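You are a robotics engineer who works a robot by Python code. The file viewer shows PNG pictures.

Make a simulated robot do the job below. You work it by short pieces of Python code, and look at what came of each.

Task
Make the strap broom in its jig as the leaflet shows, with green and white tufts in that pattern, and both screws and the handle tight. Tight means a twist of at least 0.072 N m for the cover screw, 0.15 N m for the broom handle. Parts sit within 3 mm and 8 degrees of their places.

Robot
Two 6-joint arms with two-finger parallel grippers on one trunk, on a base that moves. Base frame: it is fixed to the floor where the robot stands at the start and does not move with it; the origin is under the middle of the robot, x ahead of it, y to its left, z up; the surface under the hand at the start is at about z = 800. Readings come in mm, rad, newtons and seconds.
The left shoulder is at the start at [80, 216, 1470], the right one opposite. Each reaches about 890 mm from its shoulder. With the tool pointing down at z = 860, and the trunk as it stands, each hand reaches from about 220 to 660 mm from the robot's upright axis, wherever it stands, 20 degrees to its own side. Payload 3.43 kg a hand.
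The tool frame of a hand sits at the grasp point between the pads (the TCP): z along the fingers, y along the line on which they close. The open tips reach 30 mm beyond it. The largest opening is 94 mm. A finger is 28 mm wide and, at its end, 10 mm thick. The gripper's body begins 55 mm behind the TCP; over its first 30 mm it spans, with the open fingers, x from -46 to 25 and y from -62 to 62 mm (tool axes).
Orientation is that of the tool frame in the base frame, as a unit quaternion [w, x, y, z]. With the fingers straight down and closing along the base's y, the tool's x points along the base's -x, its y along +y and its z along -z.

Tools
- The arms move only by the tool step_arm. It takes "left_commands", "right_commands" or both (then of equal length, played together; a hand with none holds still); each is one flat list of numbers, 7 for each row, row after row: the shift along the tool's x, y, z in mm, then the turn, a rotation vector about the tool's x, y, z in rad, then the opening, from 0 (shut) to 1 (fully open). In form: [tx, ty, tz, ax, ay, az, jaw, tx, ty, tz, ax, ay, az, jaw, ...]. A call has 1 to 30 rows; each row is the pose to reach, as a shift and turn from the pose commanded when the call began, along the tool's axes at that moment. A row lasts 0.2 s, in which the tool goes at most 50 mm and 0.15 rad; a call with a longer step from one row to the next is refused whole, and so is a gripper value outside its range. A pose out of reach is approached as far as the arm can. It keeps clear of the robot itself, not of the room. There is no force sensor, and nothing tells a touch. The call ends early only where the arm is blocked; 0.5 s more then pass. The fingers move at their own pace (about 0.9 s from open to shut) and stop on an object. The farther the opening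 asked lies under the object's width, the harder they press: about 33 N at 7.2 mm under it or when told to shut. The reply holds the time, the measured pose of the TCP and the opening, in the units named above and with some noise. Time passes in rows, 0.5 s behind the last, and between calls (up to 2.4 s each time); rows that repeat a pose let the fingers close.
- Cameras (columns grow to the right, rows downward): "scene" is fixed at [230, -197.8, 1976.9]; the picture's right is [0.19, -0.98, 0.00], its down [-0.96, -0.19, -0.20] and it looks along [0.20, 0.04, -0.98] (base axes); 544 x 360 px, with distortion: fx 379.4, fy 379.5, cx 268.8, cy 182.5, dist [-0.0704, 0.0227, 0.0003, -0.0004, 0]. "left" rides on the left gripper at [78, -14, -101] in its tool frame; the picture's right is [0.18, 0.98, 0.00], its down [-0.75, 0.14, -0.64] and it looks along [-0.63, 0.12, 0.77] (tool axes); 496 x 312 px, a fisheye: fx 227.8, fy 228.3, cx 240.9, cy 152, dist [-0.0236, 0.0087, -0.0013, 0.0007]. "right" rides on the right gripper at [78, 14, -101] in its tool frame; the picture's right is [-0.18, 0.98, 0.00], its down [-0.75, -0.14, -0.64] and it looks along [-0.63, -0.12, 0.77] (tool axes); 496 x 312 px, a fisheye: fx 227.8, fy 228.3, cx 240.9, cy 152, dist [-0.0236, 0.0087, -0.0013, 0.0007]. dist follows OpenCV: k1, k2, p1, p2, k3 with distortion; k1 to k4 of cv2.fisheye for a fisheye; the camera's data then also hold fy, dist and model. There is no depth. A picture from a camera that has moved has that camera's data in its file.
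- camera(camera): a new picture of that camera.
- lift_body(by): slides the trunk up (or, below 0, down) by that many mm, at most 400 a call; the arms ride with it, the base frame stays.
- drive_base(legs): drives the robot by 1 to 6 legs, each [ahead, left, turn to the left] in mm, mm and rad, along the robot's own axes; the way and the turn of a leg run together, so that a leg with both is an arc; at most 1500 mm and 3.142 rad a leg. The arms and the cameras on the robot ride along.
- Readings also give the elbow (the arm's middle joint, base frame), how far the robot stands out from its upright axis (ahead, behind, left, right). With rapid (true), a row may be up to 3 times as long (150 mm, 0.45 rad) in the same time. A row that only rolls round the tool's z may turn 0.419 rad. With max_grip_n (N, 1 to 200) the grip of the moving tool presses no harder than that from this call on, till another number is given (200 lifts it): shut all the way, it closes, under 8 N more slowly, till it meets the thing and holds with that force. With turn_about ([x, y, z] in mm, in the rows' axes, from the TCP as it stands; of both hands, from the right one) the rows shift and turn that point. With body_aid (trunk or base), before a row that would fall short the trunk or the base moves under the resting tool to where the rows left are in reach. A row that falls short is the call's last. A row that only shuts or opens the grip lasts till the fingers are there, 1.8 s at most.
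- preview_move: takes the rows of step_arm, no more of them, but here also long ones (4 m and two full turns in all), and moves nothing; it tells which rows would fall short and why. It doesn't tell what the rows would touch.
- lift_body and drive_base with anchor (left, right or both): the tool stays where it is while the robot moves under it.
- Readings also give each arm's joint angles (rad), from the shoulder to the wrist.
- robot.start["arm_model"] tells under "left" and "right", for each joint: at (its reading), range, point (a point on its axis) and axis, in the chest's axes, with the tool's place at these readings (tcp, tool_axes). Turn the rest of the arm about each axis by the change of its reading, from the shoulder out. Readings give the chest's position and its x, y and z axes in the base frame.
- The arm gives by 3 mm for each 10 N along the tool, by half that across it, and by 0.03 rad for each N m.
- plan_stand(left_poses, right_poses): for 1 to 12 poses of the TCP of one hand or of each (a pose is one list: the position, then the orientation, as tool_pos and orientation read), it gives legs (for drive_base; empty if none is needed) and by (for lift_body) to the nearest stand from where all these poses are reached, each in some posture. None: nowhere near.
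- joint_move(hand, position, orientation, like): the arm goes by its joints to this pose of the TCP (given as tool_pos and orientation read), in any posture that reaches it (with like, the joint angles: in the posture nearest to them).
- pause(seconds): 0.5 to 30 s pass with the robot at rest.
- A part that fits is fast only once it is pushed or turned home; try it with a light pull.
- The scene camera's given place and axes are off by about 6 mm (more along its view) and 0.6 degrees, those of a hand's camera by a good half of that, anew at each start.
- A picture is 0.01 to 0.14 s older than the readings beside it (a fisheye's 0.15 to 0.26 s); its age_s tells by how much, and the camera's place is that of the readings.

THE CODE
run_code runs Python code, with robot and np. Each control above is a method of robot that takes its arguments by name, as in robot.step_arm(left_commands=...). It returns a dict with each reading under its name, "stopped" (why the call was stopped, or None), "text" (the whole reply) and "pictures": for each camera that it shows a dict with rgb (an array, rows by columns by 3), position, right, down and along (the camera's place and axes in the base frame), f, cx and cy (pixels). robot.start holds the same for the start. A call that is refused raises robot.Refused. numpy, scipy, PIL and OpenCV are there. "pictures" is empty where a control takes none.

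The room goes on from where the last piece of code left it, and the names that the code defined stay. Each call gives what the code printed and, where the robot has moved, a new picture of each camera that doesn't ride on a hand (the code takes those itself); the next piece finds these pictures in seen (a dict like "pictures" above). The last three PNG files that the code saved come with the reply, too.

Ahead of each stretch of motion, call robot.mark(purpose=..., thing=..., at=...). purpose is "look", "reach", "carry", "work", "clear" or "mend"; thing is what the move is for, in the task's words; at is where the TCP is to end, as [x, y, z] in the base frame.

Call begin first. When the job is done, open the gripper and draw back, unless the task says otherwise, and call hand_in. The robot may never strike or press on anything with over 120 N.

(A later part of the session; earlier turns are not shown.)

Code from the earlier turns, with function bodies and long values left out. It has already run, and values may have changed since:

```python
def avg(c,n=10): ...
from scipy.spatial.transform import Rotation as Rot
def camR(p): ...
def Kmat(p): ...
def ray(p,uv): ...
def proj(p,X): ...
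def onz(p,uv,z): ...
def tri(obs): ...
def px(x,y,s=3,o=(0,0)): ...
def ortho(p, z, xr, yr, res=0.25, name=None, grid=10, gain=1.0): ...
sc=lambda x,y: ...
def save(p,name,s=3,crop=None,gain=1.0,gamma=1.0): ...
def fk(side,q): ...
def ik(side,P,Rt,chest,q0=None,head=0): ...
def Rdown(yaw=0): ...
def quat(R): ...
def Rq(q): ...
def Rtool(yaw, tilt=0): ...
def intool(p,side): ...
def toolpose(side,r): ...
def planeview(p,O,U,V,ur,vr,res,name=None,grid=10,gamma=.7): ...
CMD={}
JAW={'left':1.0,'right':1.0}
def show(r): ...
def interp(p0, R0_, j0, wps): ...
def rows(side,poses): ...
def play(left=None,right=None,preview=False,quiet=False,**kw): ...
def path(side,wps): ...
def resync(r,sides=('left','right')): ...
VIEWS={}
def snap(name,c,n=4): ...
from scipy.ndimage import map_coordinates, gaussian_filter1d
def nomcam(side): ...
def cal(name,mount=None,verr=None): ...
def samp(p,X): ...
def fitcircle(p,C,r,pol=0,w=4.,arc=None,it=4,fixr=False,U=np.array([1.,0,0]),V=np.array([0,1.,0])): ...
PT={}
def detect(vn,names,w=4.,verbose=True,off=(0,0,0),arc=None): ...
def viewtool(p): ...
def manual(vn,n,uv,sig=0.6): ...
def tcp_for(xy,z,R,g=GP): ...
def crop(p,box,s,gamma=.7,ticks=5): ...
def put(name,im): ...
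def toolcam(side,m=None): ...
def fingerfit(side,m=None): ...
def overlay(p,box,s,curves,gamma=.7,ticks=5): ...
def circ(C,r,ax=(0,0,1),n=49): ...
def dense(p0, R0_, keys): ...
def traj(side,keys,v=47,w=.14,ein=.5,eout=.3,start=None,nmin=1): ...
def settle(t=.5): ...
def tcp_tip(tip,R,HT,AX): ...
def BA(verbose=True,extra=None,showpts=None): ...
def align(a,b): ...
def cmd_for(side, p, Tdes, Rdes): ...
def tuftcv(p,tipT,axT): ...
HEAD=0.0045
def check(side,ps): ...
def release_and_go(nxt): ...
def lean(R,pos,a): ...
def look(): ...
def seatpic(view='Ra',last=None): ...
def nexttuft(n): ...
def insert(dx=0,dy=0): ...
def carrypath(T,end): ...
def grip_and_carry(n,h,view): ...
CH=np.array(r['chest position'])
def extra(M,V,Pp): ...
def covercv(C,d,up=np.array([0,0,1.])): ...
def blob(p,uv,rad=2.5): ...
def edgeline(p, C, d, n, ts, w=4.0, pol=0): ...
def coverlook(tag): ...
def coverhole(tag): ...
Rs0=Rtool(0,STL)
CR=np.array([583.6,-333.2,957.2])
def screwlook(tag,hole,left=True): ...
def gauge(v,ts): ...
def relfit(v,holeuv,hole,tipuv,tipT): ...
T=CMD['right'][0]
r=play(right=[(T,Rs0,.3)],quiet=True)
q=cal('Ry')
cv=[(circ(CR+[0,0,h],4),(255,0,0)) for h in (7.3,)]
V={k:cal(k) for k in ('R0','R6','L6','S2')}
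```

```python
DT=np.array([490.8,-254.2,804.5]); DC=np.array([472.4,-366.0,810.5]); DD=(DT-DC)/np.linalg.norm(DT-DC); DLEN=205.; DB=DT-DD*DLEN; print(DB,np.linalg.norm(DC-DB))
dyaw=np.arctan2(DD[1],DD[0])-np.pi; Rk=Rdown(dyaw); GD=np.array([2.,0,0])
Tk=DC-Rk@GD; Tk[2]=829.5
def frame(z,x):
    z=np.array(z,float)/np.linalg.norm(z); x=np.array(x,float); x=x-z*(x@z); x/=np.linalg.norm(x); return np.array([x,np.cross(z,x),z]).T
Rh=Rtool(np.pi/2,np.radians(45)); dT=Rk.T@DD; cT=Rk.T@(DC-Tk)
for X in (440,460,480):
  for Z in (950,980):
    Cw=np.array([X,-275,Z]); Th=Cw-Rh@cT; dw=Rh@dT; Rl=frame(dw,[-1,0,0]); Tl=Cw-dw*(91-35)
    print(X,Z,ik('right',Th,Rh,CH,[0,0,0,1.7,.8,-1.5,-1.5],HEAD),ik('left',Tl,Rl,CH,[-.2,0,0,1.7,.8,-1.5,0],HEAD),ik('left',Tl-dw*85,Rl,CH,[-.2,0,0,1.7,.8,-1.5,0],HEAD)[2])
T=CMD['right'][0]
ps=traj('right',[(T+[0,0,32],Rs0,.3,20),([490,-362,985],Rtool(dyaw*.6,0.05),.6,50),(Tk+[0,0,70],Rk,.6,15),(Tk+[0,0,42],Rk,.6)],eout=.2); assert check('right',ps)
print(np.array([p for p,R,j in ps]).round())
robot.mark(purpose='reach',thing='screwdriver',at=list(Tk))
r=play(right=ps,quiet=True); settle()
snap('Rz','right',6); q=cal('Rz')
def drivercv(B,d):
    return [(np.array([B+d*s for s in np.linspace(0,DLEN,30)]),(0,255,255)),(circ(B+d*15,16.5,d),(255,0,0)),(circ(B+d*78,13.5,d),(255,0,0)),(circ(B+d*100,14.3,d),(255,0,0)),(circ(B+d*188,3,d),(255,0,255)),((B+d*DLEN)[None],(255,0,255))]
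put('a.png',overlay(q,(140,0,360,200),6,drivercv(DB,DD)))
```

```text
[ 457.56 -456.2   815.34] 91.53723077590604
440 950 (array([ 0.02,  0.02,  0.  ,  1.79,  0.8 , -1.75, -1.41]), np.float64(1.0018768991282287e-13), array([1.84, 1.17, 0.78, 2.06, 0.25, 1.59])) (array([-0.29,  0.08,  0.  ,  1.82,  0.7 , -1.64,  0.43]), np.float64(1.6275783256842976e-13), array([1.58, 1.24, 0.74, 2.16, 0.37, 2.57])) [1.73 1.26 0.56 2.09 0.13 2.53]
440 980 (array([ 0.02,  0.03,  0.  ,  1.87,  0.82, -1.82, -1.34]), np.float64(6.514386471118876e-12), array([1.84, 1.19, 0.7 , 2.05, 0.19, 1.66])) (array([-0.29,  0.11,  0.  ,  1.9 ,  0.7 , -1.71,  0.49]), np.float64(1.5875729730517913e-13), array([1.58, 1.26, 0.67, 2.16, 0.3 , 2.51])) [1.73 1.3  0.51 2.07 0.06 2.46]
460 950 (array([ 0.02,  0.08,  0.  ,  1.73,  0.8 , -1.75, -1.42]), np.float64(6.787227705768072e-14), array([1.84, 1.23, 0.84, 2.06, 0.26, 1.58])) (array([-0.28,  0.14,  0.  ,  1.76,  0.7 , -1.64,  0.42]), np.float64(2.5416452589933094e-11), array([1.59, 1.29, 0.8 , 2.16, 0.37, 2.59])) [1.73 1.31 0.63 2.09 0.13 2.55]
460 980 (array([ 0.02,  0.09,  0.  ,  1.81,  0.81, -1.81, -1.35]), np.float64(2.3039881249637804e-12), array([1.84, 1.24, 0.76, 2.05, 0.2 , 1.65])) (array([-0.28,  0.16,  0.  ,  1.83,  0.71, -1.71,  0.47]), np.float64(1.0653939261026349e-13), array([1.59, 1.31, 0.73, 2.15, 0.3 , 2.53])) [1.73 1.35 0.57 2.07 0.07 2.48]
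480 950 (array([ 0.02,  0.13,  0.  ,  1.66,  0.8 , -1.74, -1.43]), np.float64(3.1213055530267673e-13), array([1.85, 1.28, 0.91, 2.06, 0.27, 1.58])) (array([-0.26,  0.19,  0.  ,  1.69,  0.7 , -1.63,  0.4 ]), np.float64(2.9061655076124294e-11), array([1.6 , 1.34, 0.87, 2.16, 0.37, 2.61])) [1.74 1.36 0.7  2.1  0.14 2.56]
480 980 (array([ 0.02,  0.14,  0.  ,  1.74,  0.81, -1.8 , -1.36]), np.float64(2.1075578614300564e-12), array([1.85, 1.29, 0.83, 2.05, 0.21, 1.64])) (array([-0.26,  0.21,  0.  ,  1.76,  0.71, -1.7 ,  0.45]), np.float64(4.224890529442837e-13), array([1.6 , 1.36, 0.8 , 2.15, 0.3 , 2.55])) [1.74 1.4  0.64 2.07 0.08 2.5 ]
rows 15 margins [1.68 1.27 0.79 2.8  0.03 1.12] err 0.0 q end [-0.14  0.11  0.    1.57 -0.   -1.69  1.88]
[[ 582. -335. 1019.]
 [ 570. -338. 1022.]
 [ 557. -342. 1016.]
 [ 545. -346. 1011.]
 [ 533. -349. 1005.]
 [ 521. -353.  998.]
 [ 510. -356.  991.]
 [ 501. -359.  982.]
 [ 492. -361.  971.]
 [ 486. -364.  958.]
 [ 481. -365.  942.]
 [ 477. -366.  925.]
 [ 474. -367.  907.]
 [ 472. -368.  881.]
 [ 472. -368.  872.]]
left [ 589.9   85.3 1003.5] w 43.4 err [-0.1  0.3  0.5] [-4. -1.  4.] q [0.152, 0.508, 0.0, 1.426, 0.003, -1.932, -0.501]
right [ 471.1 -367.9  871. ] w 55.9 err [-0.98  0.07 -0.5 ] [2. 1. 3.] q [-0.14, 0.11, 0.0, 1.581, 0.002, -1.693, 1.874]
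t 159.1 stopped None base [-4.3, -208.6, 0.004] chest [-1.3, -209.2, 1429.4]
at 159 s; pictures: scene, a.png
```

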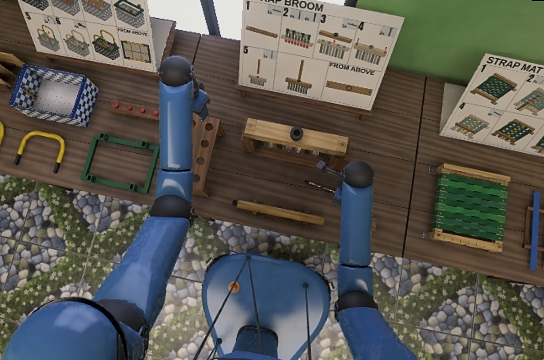

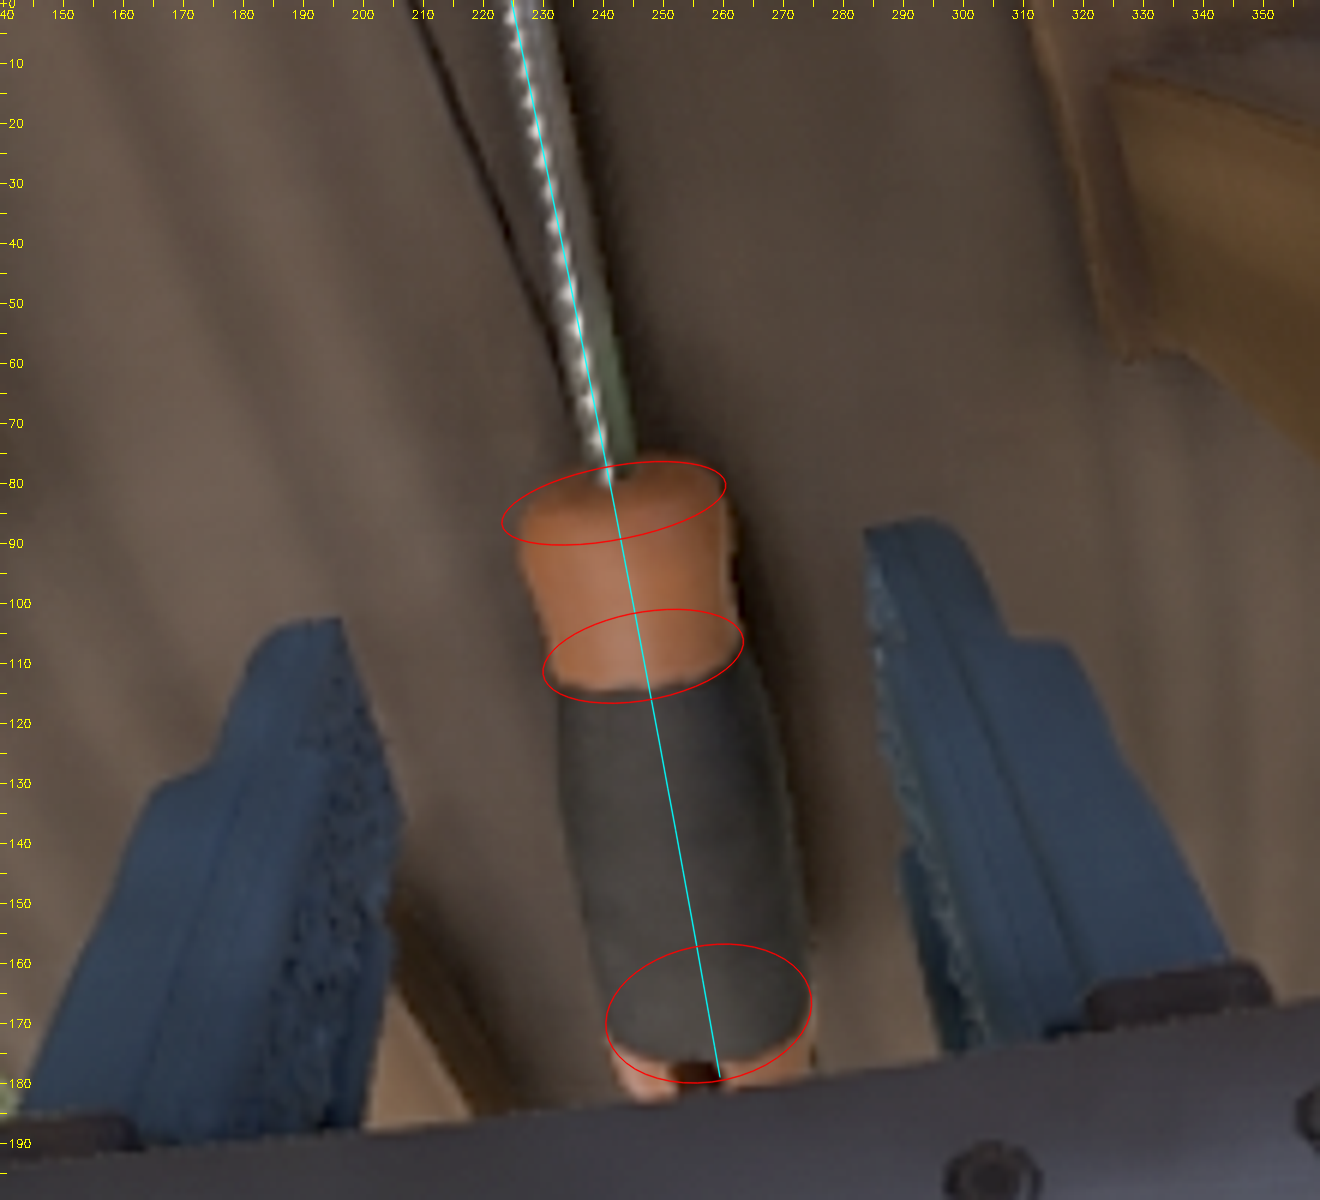

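```python
q=cal('Rz'); sh=np.array([1.2,-.2,0]); SG=86.
Cg=DB+DD*SG; Tk=Cg-Rk@GD; Tk[2]=829.5; Tc=Tk+sh-(q['T']-q['cmd'][0])*[.8,.8,.5]
r=play(right=[(Tc+[0,0,24],Rk,.55),(Tc+[0,0,5],Rk,.5),(Tc,Rk,.5),(Tc,Rk,.12)])
snap('R10','right',6); q=cal('R10'); snap('S10','scene',8)
put('a.png',overlay(q,(140,0,360,200),5,drivercv(DB+sh,DD))); put('b.png',crop(VIEWS['S10'],(235,105,385,215),9))
```

```text
left [ 589.8   85.2 1003.5] w 43.4 err [-0.2  0.2  0.5] [-4. -1.  4.] q [0.152, 0.508, 0.0, 1.426, 0.003, -1.932, -0.501]
right [ 472.4 -373.9  829.5] w 27.7 err [-0.64 -0.38 -0.54] [ 0.  6. -5.] q [-0.124, 0.119, 0.0, 1.445, 0.002, -1.567, 1.866]
t 160.5 stopped None base [-4.3, -208.6, 0.004] chest [-1.4, -209.2, 1429.4]
at 161 s; pictures: scene, a.png, b.png
```

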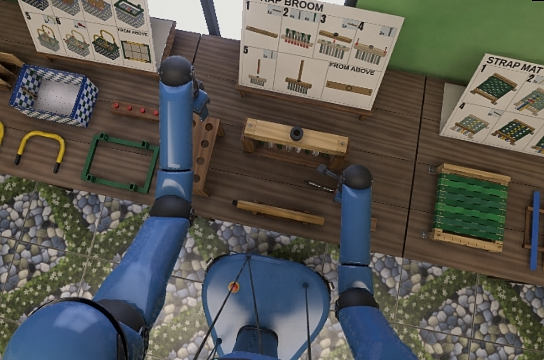

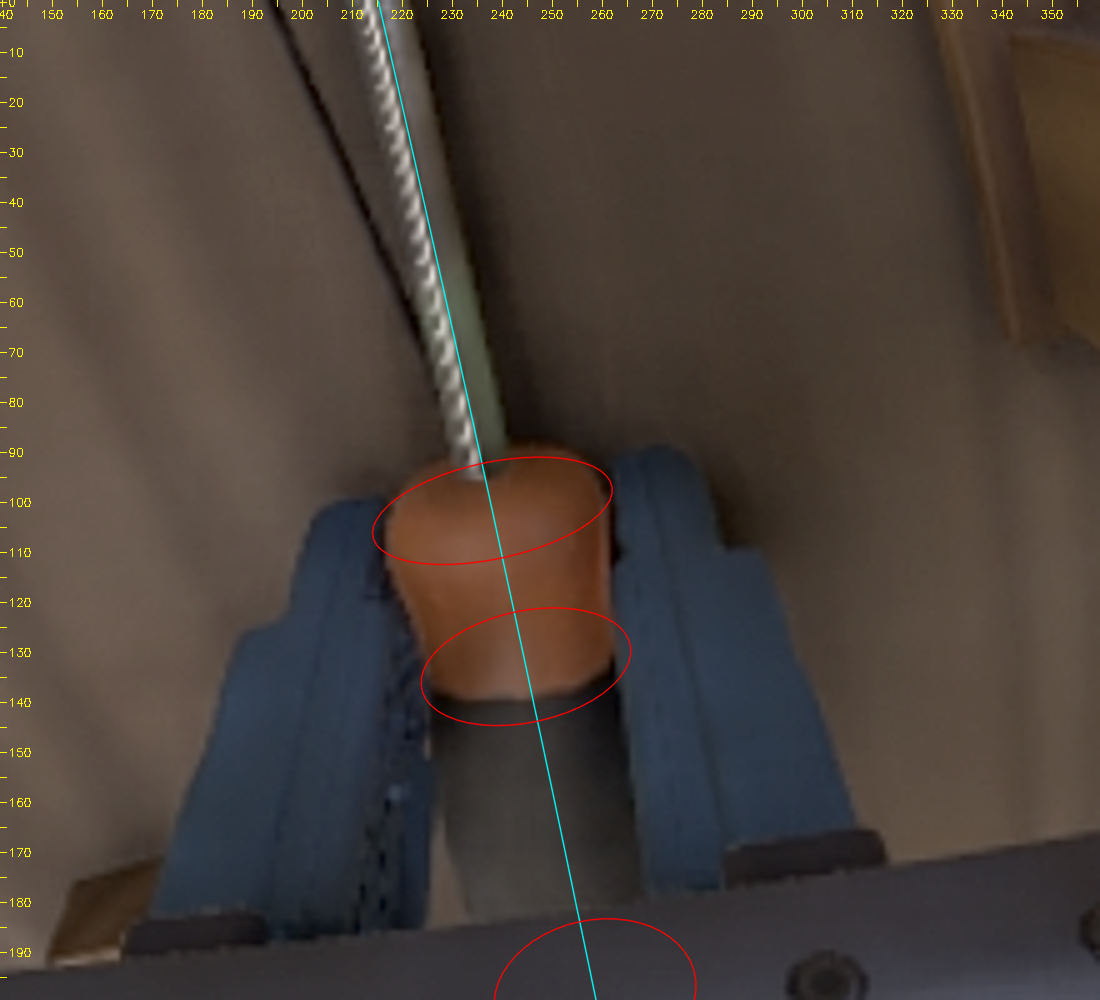

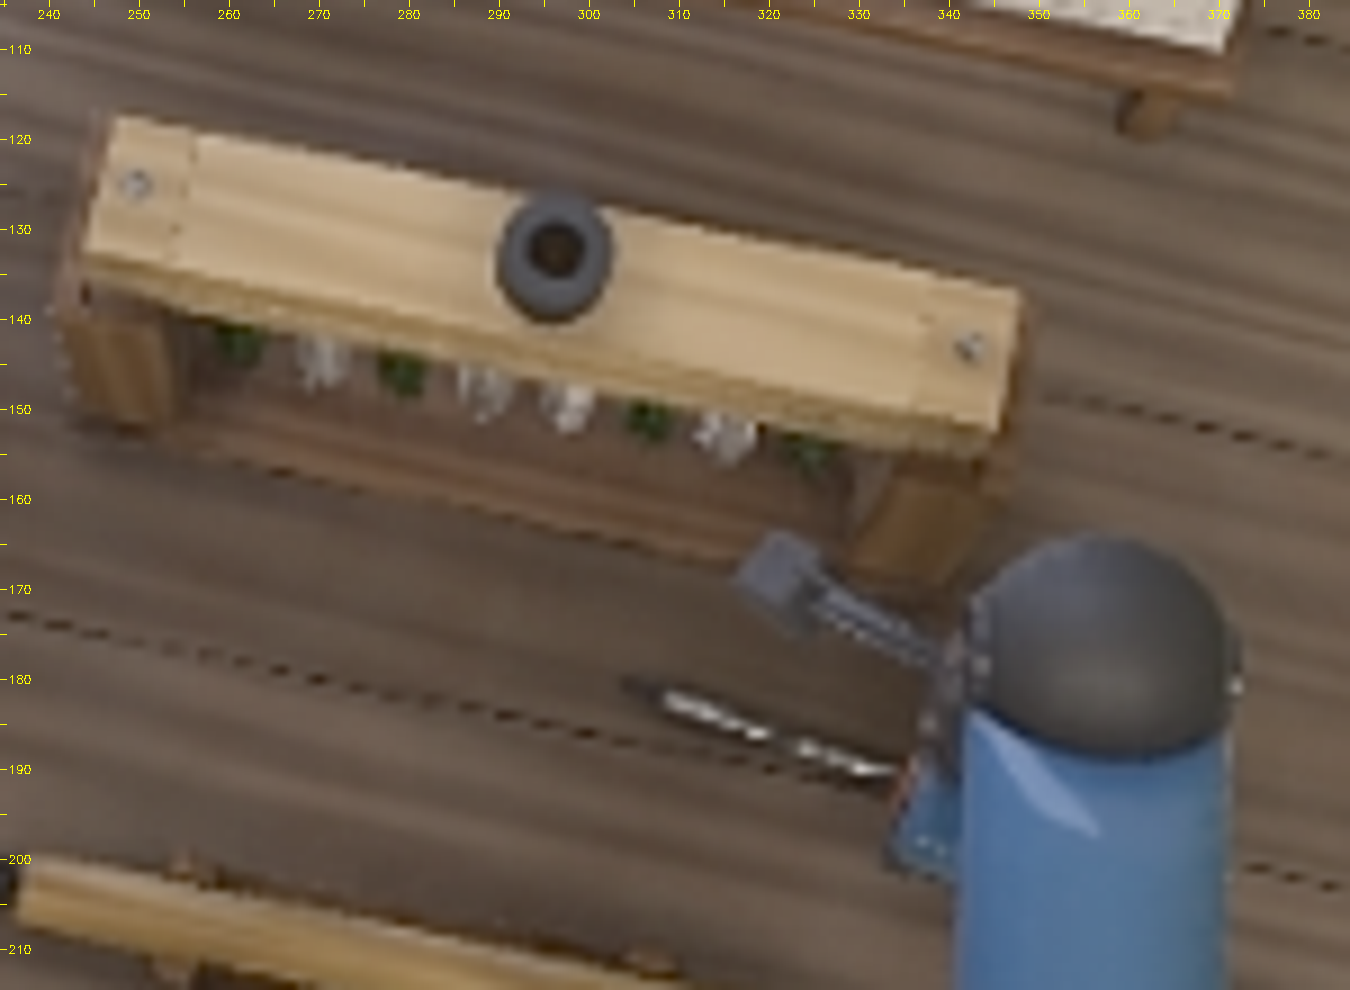

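```python
q=cal('R10'); dT=q['Rt'].T@DD; dT[1]=0; dT/=np.linalg.norm(dT); bT=q['Rt'].T@(DB+sh+DD*1.5-q['T']); bT[1]=0; print(dT,bT)
PUT={'T':CMD['right'][0].copy(),'R':Rk.copy()}
Cw=np.array([440,-275,958.]); Th=Cw-Rh@(bT+dT*SG); dw=Rh@dT; Bw=Th+Rh@bT; Rl=frame(dw,[-1,0,0])
T=CMD['right'][0]
keys=[(T+[-4,0,45],Rk,.12,25),([440,-360,915],Rtool(np.radians(-60),0),.12,20),([436,-345,945],Rtool(np.radians(15),np.radians(8)),.12,15),(Th,Rh,.12)]
pr=traj('right',keys,w=.146,ein=.4,eout=.4); assert check('right',pr)
Tl=Bw-dw*52
pl=traj('left',[([520,30,1030],Rtool(-.2,np.radians(8)),.66,60),(Tl-dw*25,Rl,.66,20),(Tl,Rl,.66)],nmin=14); assert check('left',pl)
pl=[(CMD['left'][0],CMD['left'][1],JAW['left'])]*(len(pr)-len(pl))+pl
print(np.array([np.r_[p+R@bT,p+R@(bT+dT*DLEN),l[0]] for (p,R,j),l in zip(pr,pl)]).round()[::2])
play(left=pl,right=pr,preview=True)
```

```text
[1.   0.   0.05] [-81.69   0.    14.  ]
rows 26 margins [1.66 1.08 0.56 2.06 0.18 1.14] err 0.0 q end [ 0.02  0.02  0.    1.82  0.81 -1.77 -1.39]
rows 14 margins [ 1.72  1.27  0.52  2.08 -0.1   2.51] err 0.0 q end [-0.15  0.12  0.    2.01  0.77 -1.89  0.49]
Traceback (most recent call last):
  File "code72", line 9, in <module>
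    pl=traj('left',[([520,30,1030],Rtool(-.2,np.radians(8)),.66,60),(Tl-dw*25,Rl,.66,20),(Tl,Rl,.66)],nmin=14); assert check('left',pl)
                                                                                                                       ~~~~~^^^^^^^^^^^
AssertionError
at 161 s; pictures: none, as the robot has not moved
```

```python
Cw=np.array([445,-275,940.]); Th=Cw-Rh@(bT+dT*SG); dw=Rh@dT; Bw=Th+Rh@bT; Rl=frame(dw,[-1,0,0])
keys=[(T+[-4,0,45],Rk,.12,25),([440,-360,905],Rtool(np.radians(-60),0),.12,20),([438,-345,930],Rtool(np.radians(15),np.radians(8)),.12,15),(Th,Rh,.12)]
pr=traj('right',keys,w=.146,ein=.4,eout=.4); assert check('right',pr)
Tl=Bw-dw*52
Rmid=Rot.from_euler('x',-.3).as_matrix()@Rtool(-.1,np.radians(14))
pl=traj('left',[([500,0,1020],Rmid,.66,60),(Tl,Rl,.66)],nmin=13); assert check('left',pl)
pl=[(CMD['left'][0],CMD['left'][1],JAW['left'])]*(len(pr)-len(pl))+pl
print(np.array([np.r_[p+R@bT,p+R@(bT+dT*DLEN),l[0]] for (p,R,j),l in zip(pr,pl)]).round()[::2])
r=play(left=pl,right=pr,preview=True)
```

```text
rows 26 margins [1.66 1.08 0.6  2.06 0.21 1.14] err 0.0 q end [ 0.02  0.03  0.    1.75  0.8  -1.73 -1.43]
rows 13 margins [1.72 1.26 0.58 2.1  0.05 2.54] err 0.0 q end [-0.14  0.11  0.    1.96  0.76 -1.85  0.44]
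[[ 458. -454.  834.  491. -252.  823.  590.   85. 1003.]
 [ 466. -450.  872.  446. -246.  861.  590.   85. 1003.]
 [ 478. -439.  884.  402. -249.  873.  590.   85. 1003.]
 [ 493. -423.  894.  367. -262.  879.  590.   85. 1003.]
 [ 507. -403.  903.  341. -284.  883.  590.   85. 1003.]
 [ 517. -379.  911.  325. -311.  884.  590.   85. 1003.]
 [ 521. -352.  919.  319. -340.  885.  590.   85. 1003.]
 [ 519. -323.  929.  324. -367.  885.  566.   62. 1008.]
 [ 512. -294.  942.  339. -385.  880.  533.   31. 1014.]
 [ 500. -267.  958.  360. -389.  871.  501.  -14. 1021.]
 [ 485. -245.  974.  386. -386.  863.  479.  -68. 1028.]
 [ 467. -229.  989.  414. -376.  856.  462. -125. 1035.]
 [ 449. -219. 1001.  439. -359.  852.  448. -174. 1042.]]
every row is in reach
at 161 s; pictures: scene
```

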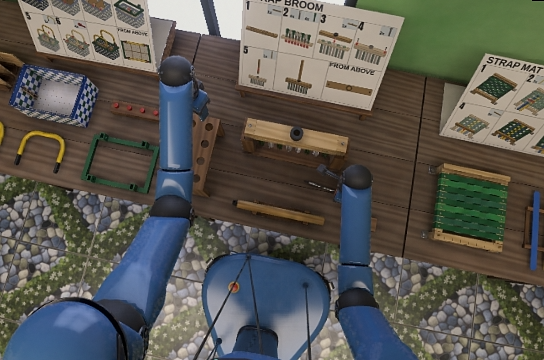

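```python
robot.mark(purpose='carry',thing='screwdriver',at=list(Th))
r=play(left=pl,right=pr,quiet=True); settle()
snap('R11','right',6); snap('L11','left',6); snap('S11','scene',8)
q=cal('R11'); B=q['T']+q['Rt']@bT; d=q['Rt']@dT; cv=drivercv(B,d); l=cal('L11'); print('in left tool',l['Rt'].T@(B-l['T']),l['Rt'].T@d)
put('a.png',np.hstack([overlay(q,(140,0,360,200),4,cv),overlay(l,(140,0,360,200),4,cv)])); put('b.png',overlay(cal('S11'),(250,130,380,230),10,cv)); save(l,'c.png',2.5,gamma=.7)
```

```text
left [ 443.5 -181.5 1041.3] w 62.1 err [-1.5   1.22 -1.31] [ 2.  4. -1.] q [-0.143, 0.106, 0.0, 1.972, 0.759, -1.859, 0.447]
right [ 444.5 -283.9  954.8] w 27.7 err [-0.5   1.26 -1.28] [-2. -5. -3.] q [0.016, 0.024, 0.0, 1.765, 0.796, -1.728, -1.424]
t 166.8 stopped None base [-4.3, -208.6, 0.004] chest [-1.1, -209.3, 1429.4]
in left tool [-0.92 -0.11 52.18] [-0. -0.  1.]
at 167 s; pictures: scene, a.png, b.png, c.png
```

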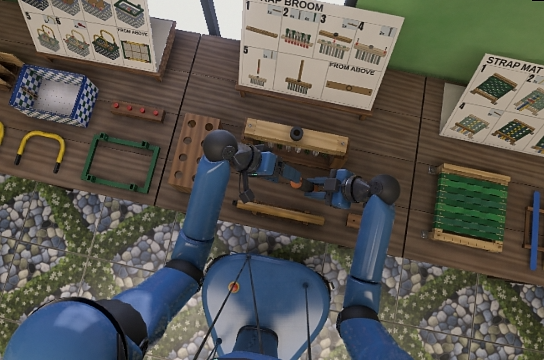

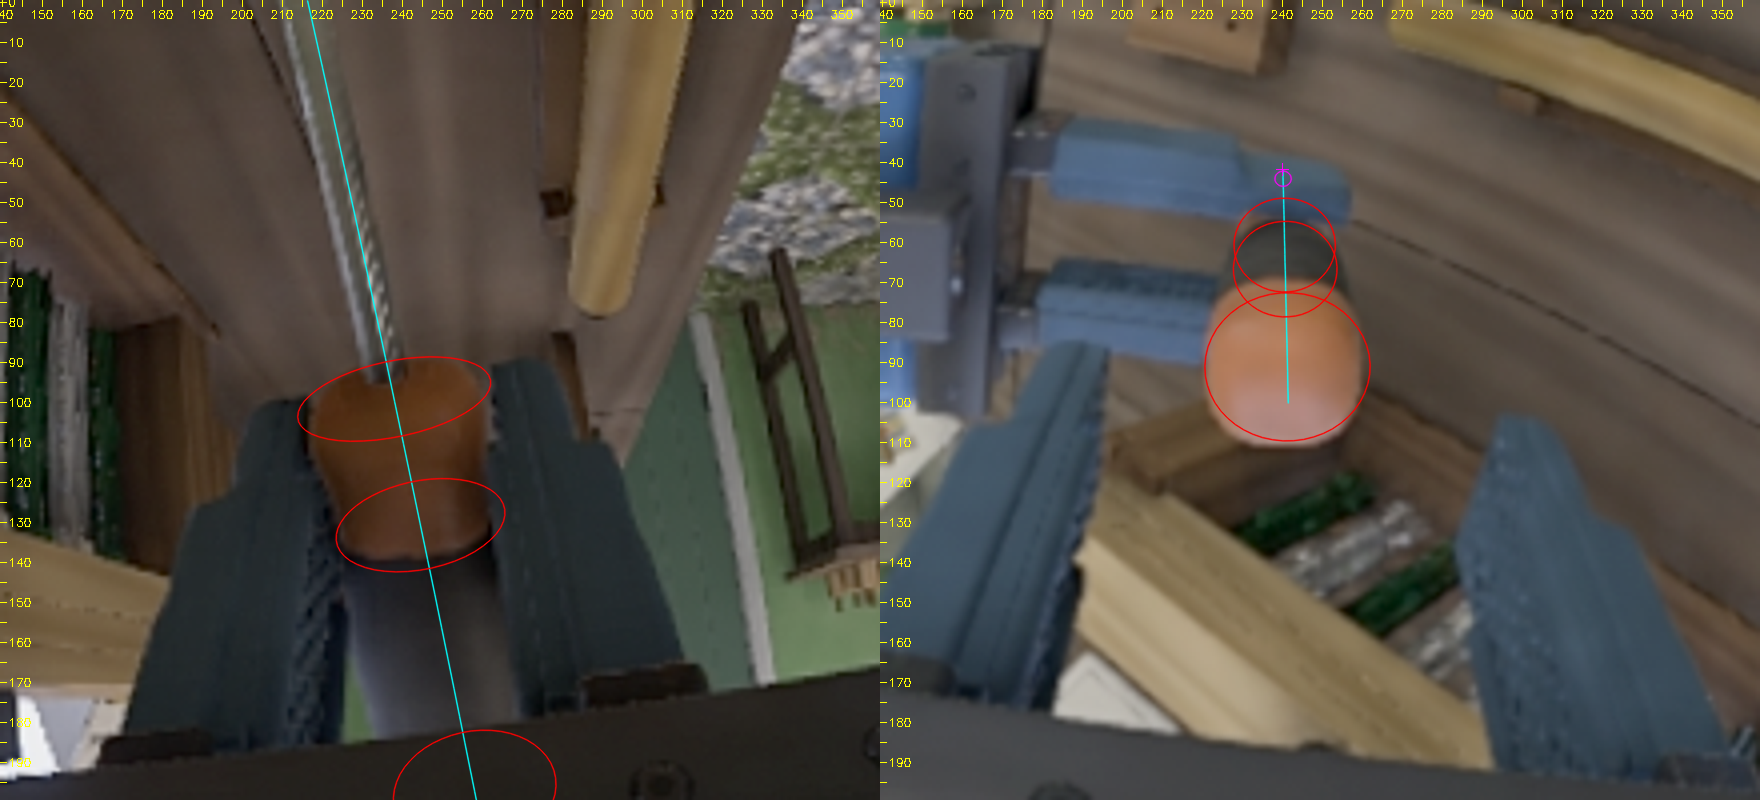

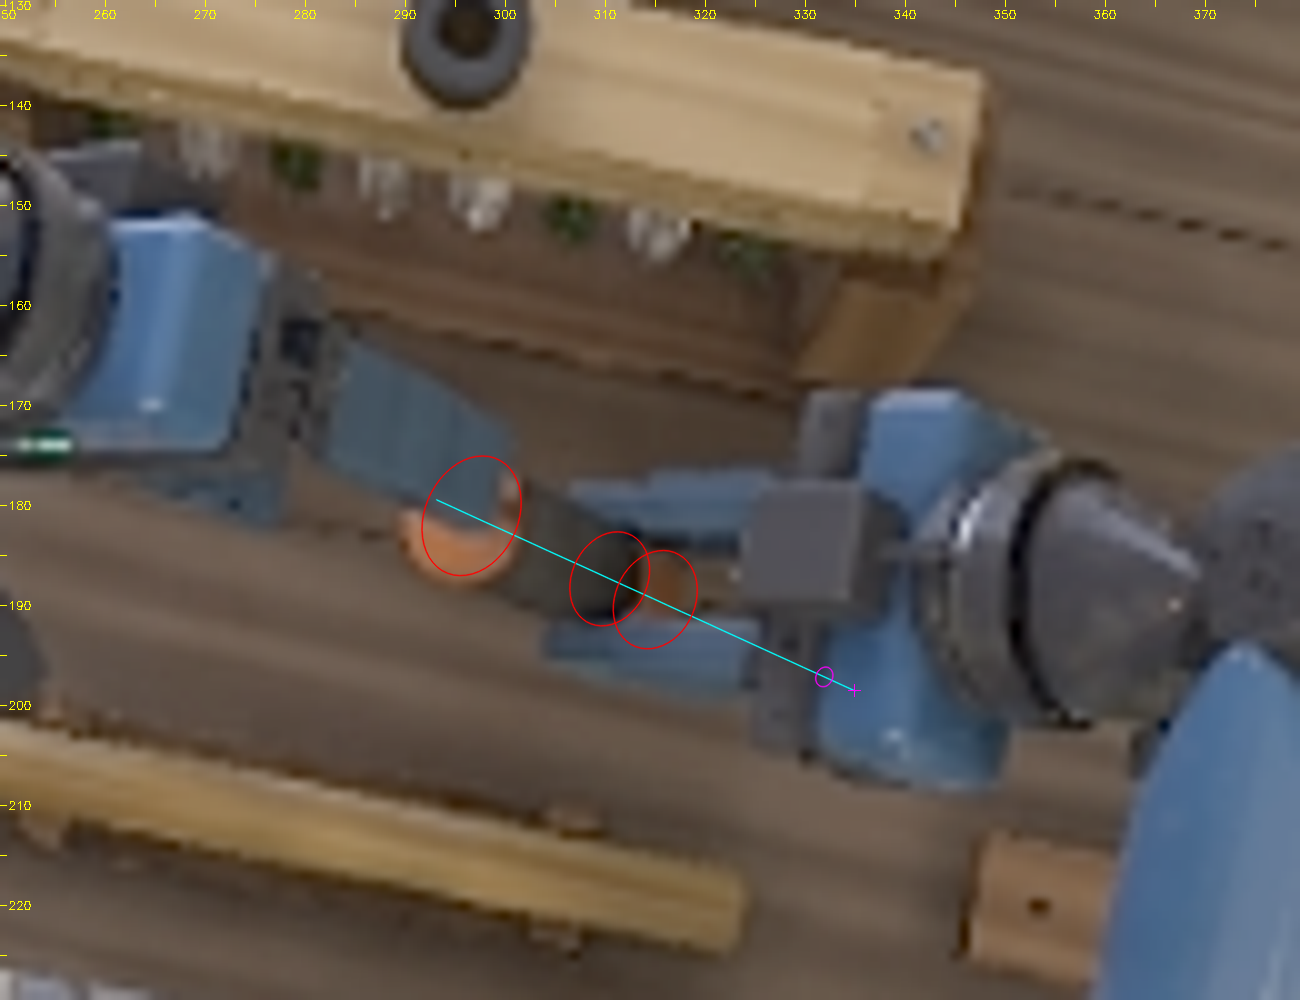

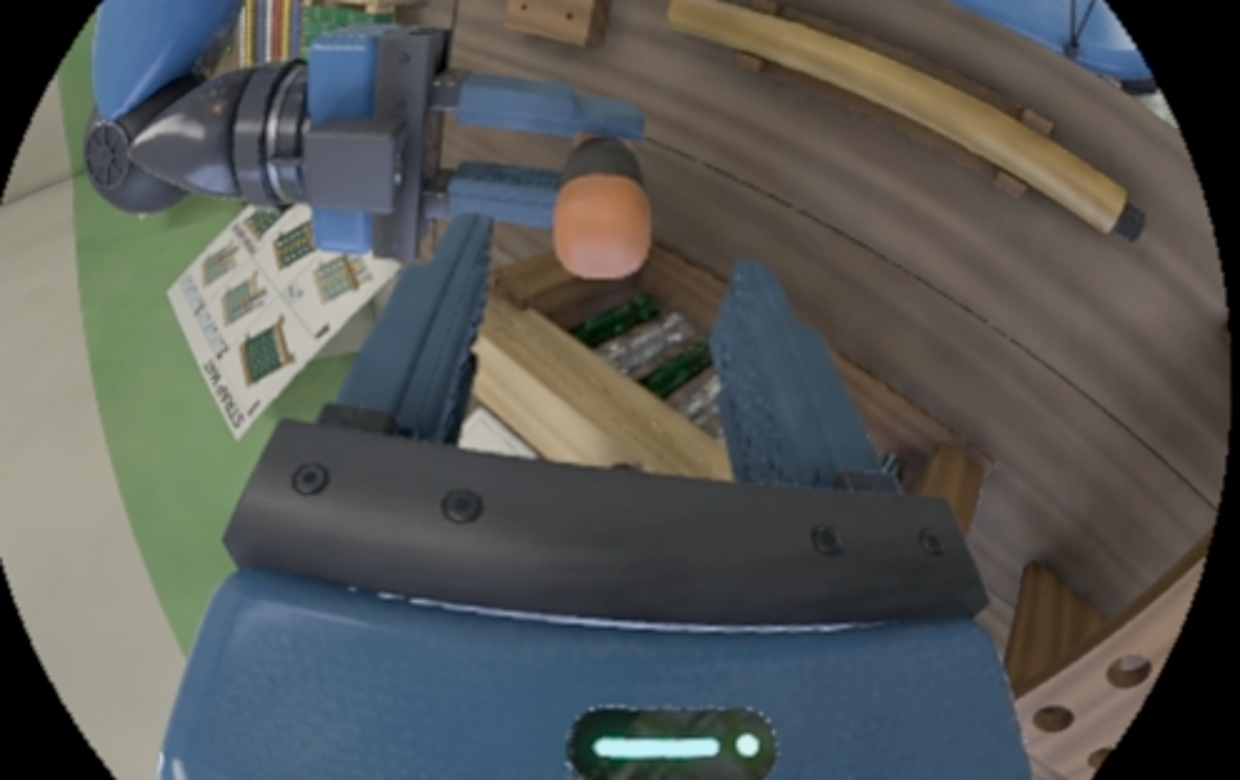

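```python
def rowedges(p,rows_,guess,half,w=3):
    a=p['f32']; out=[]
    for v in rows_:
        c=guess(v); g=np.linalg.norm(gaussian_filter1d(a[v-1:v+2].mean(0),.8,axis=0,order=1),axis=1); e=[]
        for x in (c-half(v),c+half(v)):
            lo=int(round(x-w)); k=lo+g[lo:lo+2*w+1].argmax(); den=g[k-1]-2*g[k]+g[k+1]; e.append(k+(.5*(g[k-1]-g[k+1])/den if den<0 else 0))
        out.append([v]+e)
    return np.array(out)
q=cal('R11'); put('a.png',crop(q,(200,0,275,150),9))
tc=toolcam('right')
for v,u in ((2,216.0),(90,235.6)):
    d_=ray(tc,(u,v))[0]; c=tc['position']
    # meet the plane of the driver axis (contains tool y)
    n=np.cross(dT,[0,1.,0]); t=((bT-c)@n)/(d_@n); print(c+t*d_)
```

```text
[74.87 -0.46 22.29]
[23.54 -0.26 19.58]
at 167 s; pictures: a.png
```

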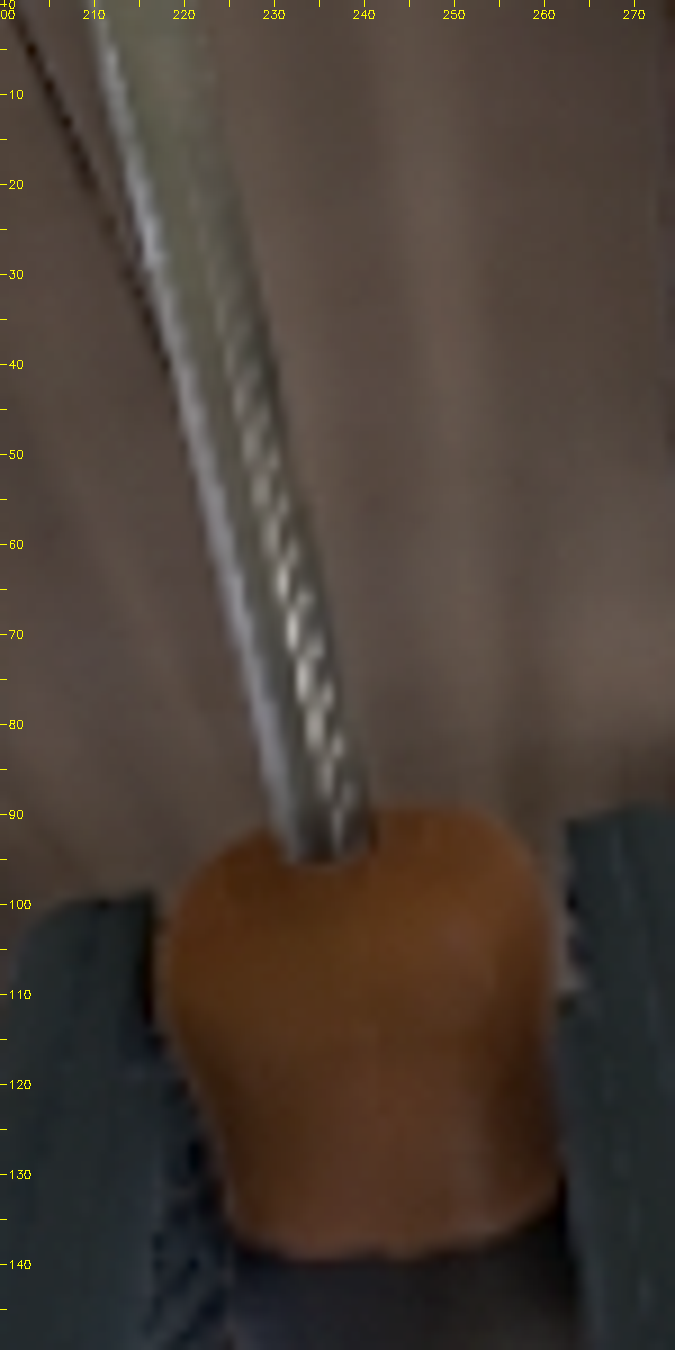

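```python
q=cal('R11'); l=cal('L11'); B=q['T']+q['Rt']@bT+[-.5,0,0]; d=q['Rt']@(dT+[0,-.003,0]); d/=np.linalg.norm(d)
Rdes=frame(d,l['Rt'][:,0]); T,R=cmd_for('left',l,B+d*33,Rdes)
robot.mark(purpose='reach',thing='screwdriver',at=list(T))
r=play(left=traj('left',[(T,R,.6)],v=35,eout=.3))
snap('L12','left',6); snap('R12','right',6); l=cal('L12'); q=cal('R12')
B=q['T']+q['Rt']@bT; d=q['Rt']@dT; print(l['Rt'].T@(B-l['T']),l['Rt'].T@d*1000); cv=drivercv(B,d)
put('a.png',np.hstack([overlay(l,(160,20,330,200),5,cv),crop(l,(160,20,330,200),5)]))
```

```text
left [ 445.5 -239.3  979.6] w 56.3 err [0.09 0.39 0.31] [ 2. -1. -0.] q [-0.293, 0.086, 0.0, 1.792, 0.696, -1.604, 0.415]
right [ 444.5 -283.9  954.8] w 27.7 err [-0.5   1.26 -1.28] [-2. -5. -3.] q [0.016, 0.024, 0.0, 1.765, 0.796, -1.728, -1.424]
t 168.1 stopped None base [-4.3, -208.6, 0.004] chest [-1.1, -209.2, 1429.4]
[  0.74   1.78 -32.44] [  7.13   0.71 999.97]
at 168 s; pictures: scene, a.png
```

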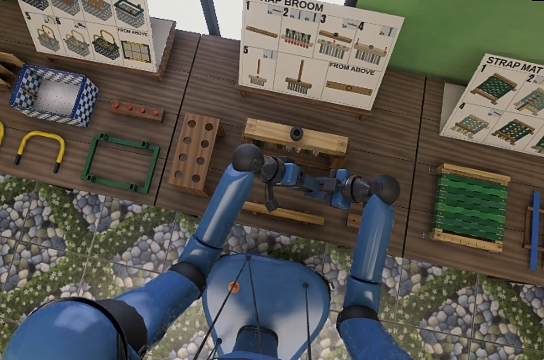

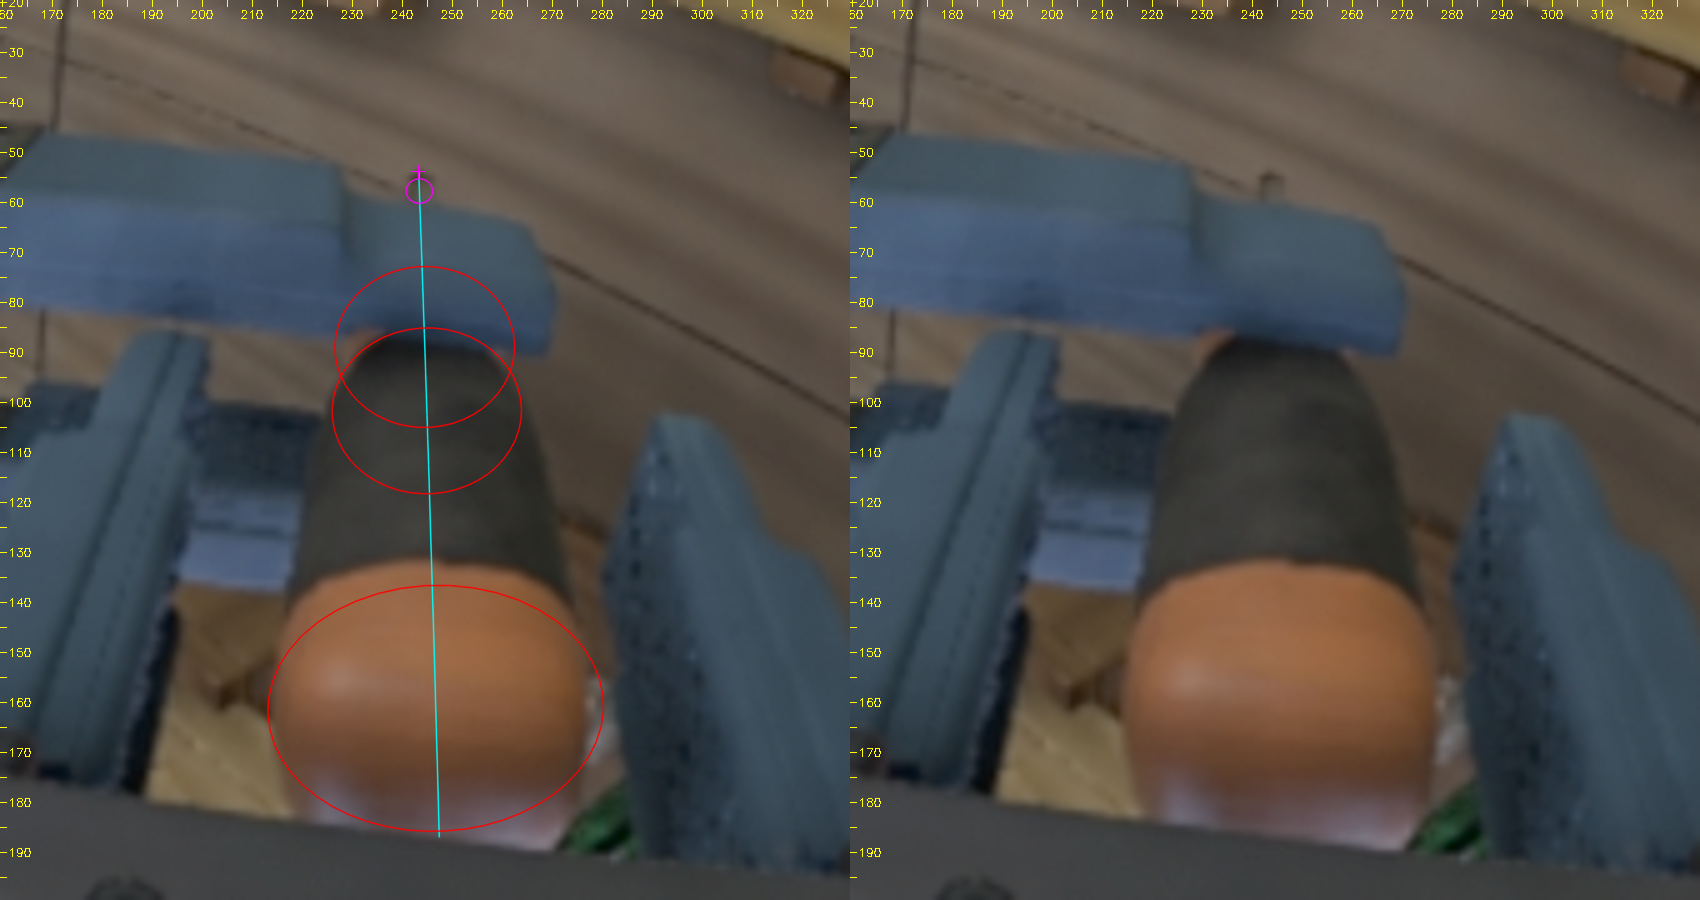

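```python
T,R=CMD['left']; T=T+R@np.array([.4,1.5,0])
r=play(left=[(T,R,.6),(T,R,.1)]); assert 27<r['left_width']<35
HAND={'Tl':T.copy(),'Rl':R.copy(),'Tr':CMD['right'][0].copy(),'Rr':CMD['right'][1].copy()}
T,R=CMD['right']
robot.mark(purpose='clear',thing='screwdriver',at=list(T-R[:,2]*70))
r=play(right=[(T,R,.66)],quiet=True)
r=play(right=traj('right',[(T-R[:,2]*62,R,.66)],v=35,eout=.3))
snap('L13','left',8); snap('R13','right',8); snap('S13','scene',8); l=cal('L13'); q=cal('R13')
B=l['T']+l['Rt']@[0,0,-32.5]; d=l['Rt'][:,2]; cv=drivercv(B,d)
put('a.png',np.hstack([overlay(l,(200,35,290,190),6,cv),overlay(q,(190,0,300,155),6,cv),crop(q,(190,0,300,155),6)])); put('b.png',crop(l,(228,42,258,82),24))
```

```text
left [ 443.5 -238.2  978.6] w 30.0 err [-1.51  0.39  0.32] [-1.  6.  8.] q [-0.288, 0.082, 0.0, 1.791, 0.7, -1.604, 0.419]
right [ 444.1 -283.3  955.2] w 27.7 err [-0.9   1.86 -0.88] [ -2.  -8. -10.] q [0.014, 0.019, 0.0, 1.768, 0.792, -1.717, -1.422]
t 169.4 stopped None base [-4.3, -208.6, 0.004] chest [-1.2, -209.3, 1429.4]
left [ 445.6 -238.1  977.7] w 29.9 err [ 0.59  0.49 -0.58] [ 2. -1. -0.] q [-0.29, 0.084, 0.0, 1.789, 0.696, -1.602, 0.408]
right [ 447.8 -328.1  998.1] w 61.8 err [ 2.8   0.9  -1.82] [ 4.  1. -3.] q [0.134, 0.063, 0.0, 1.855, 0.84, -1.901, -1.403]
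t 171.5 stopped None base [-4.3, -208.6, 0.004] chest [-1.2, -209.2, 1429.4]
at 171 s; pictures: scene, a.png, b.png
```

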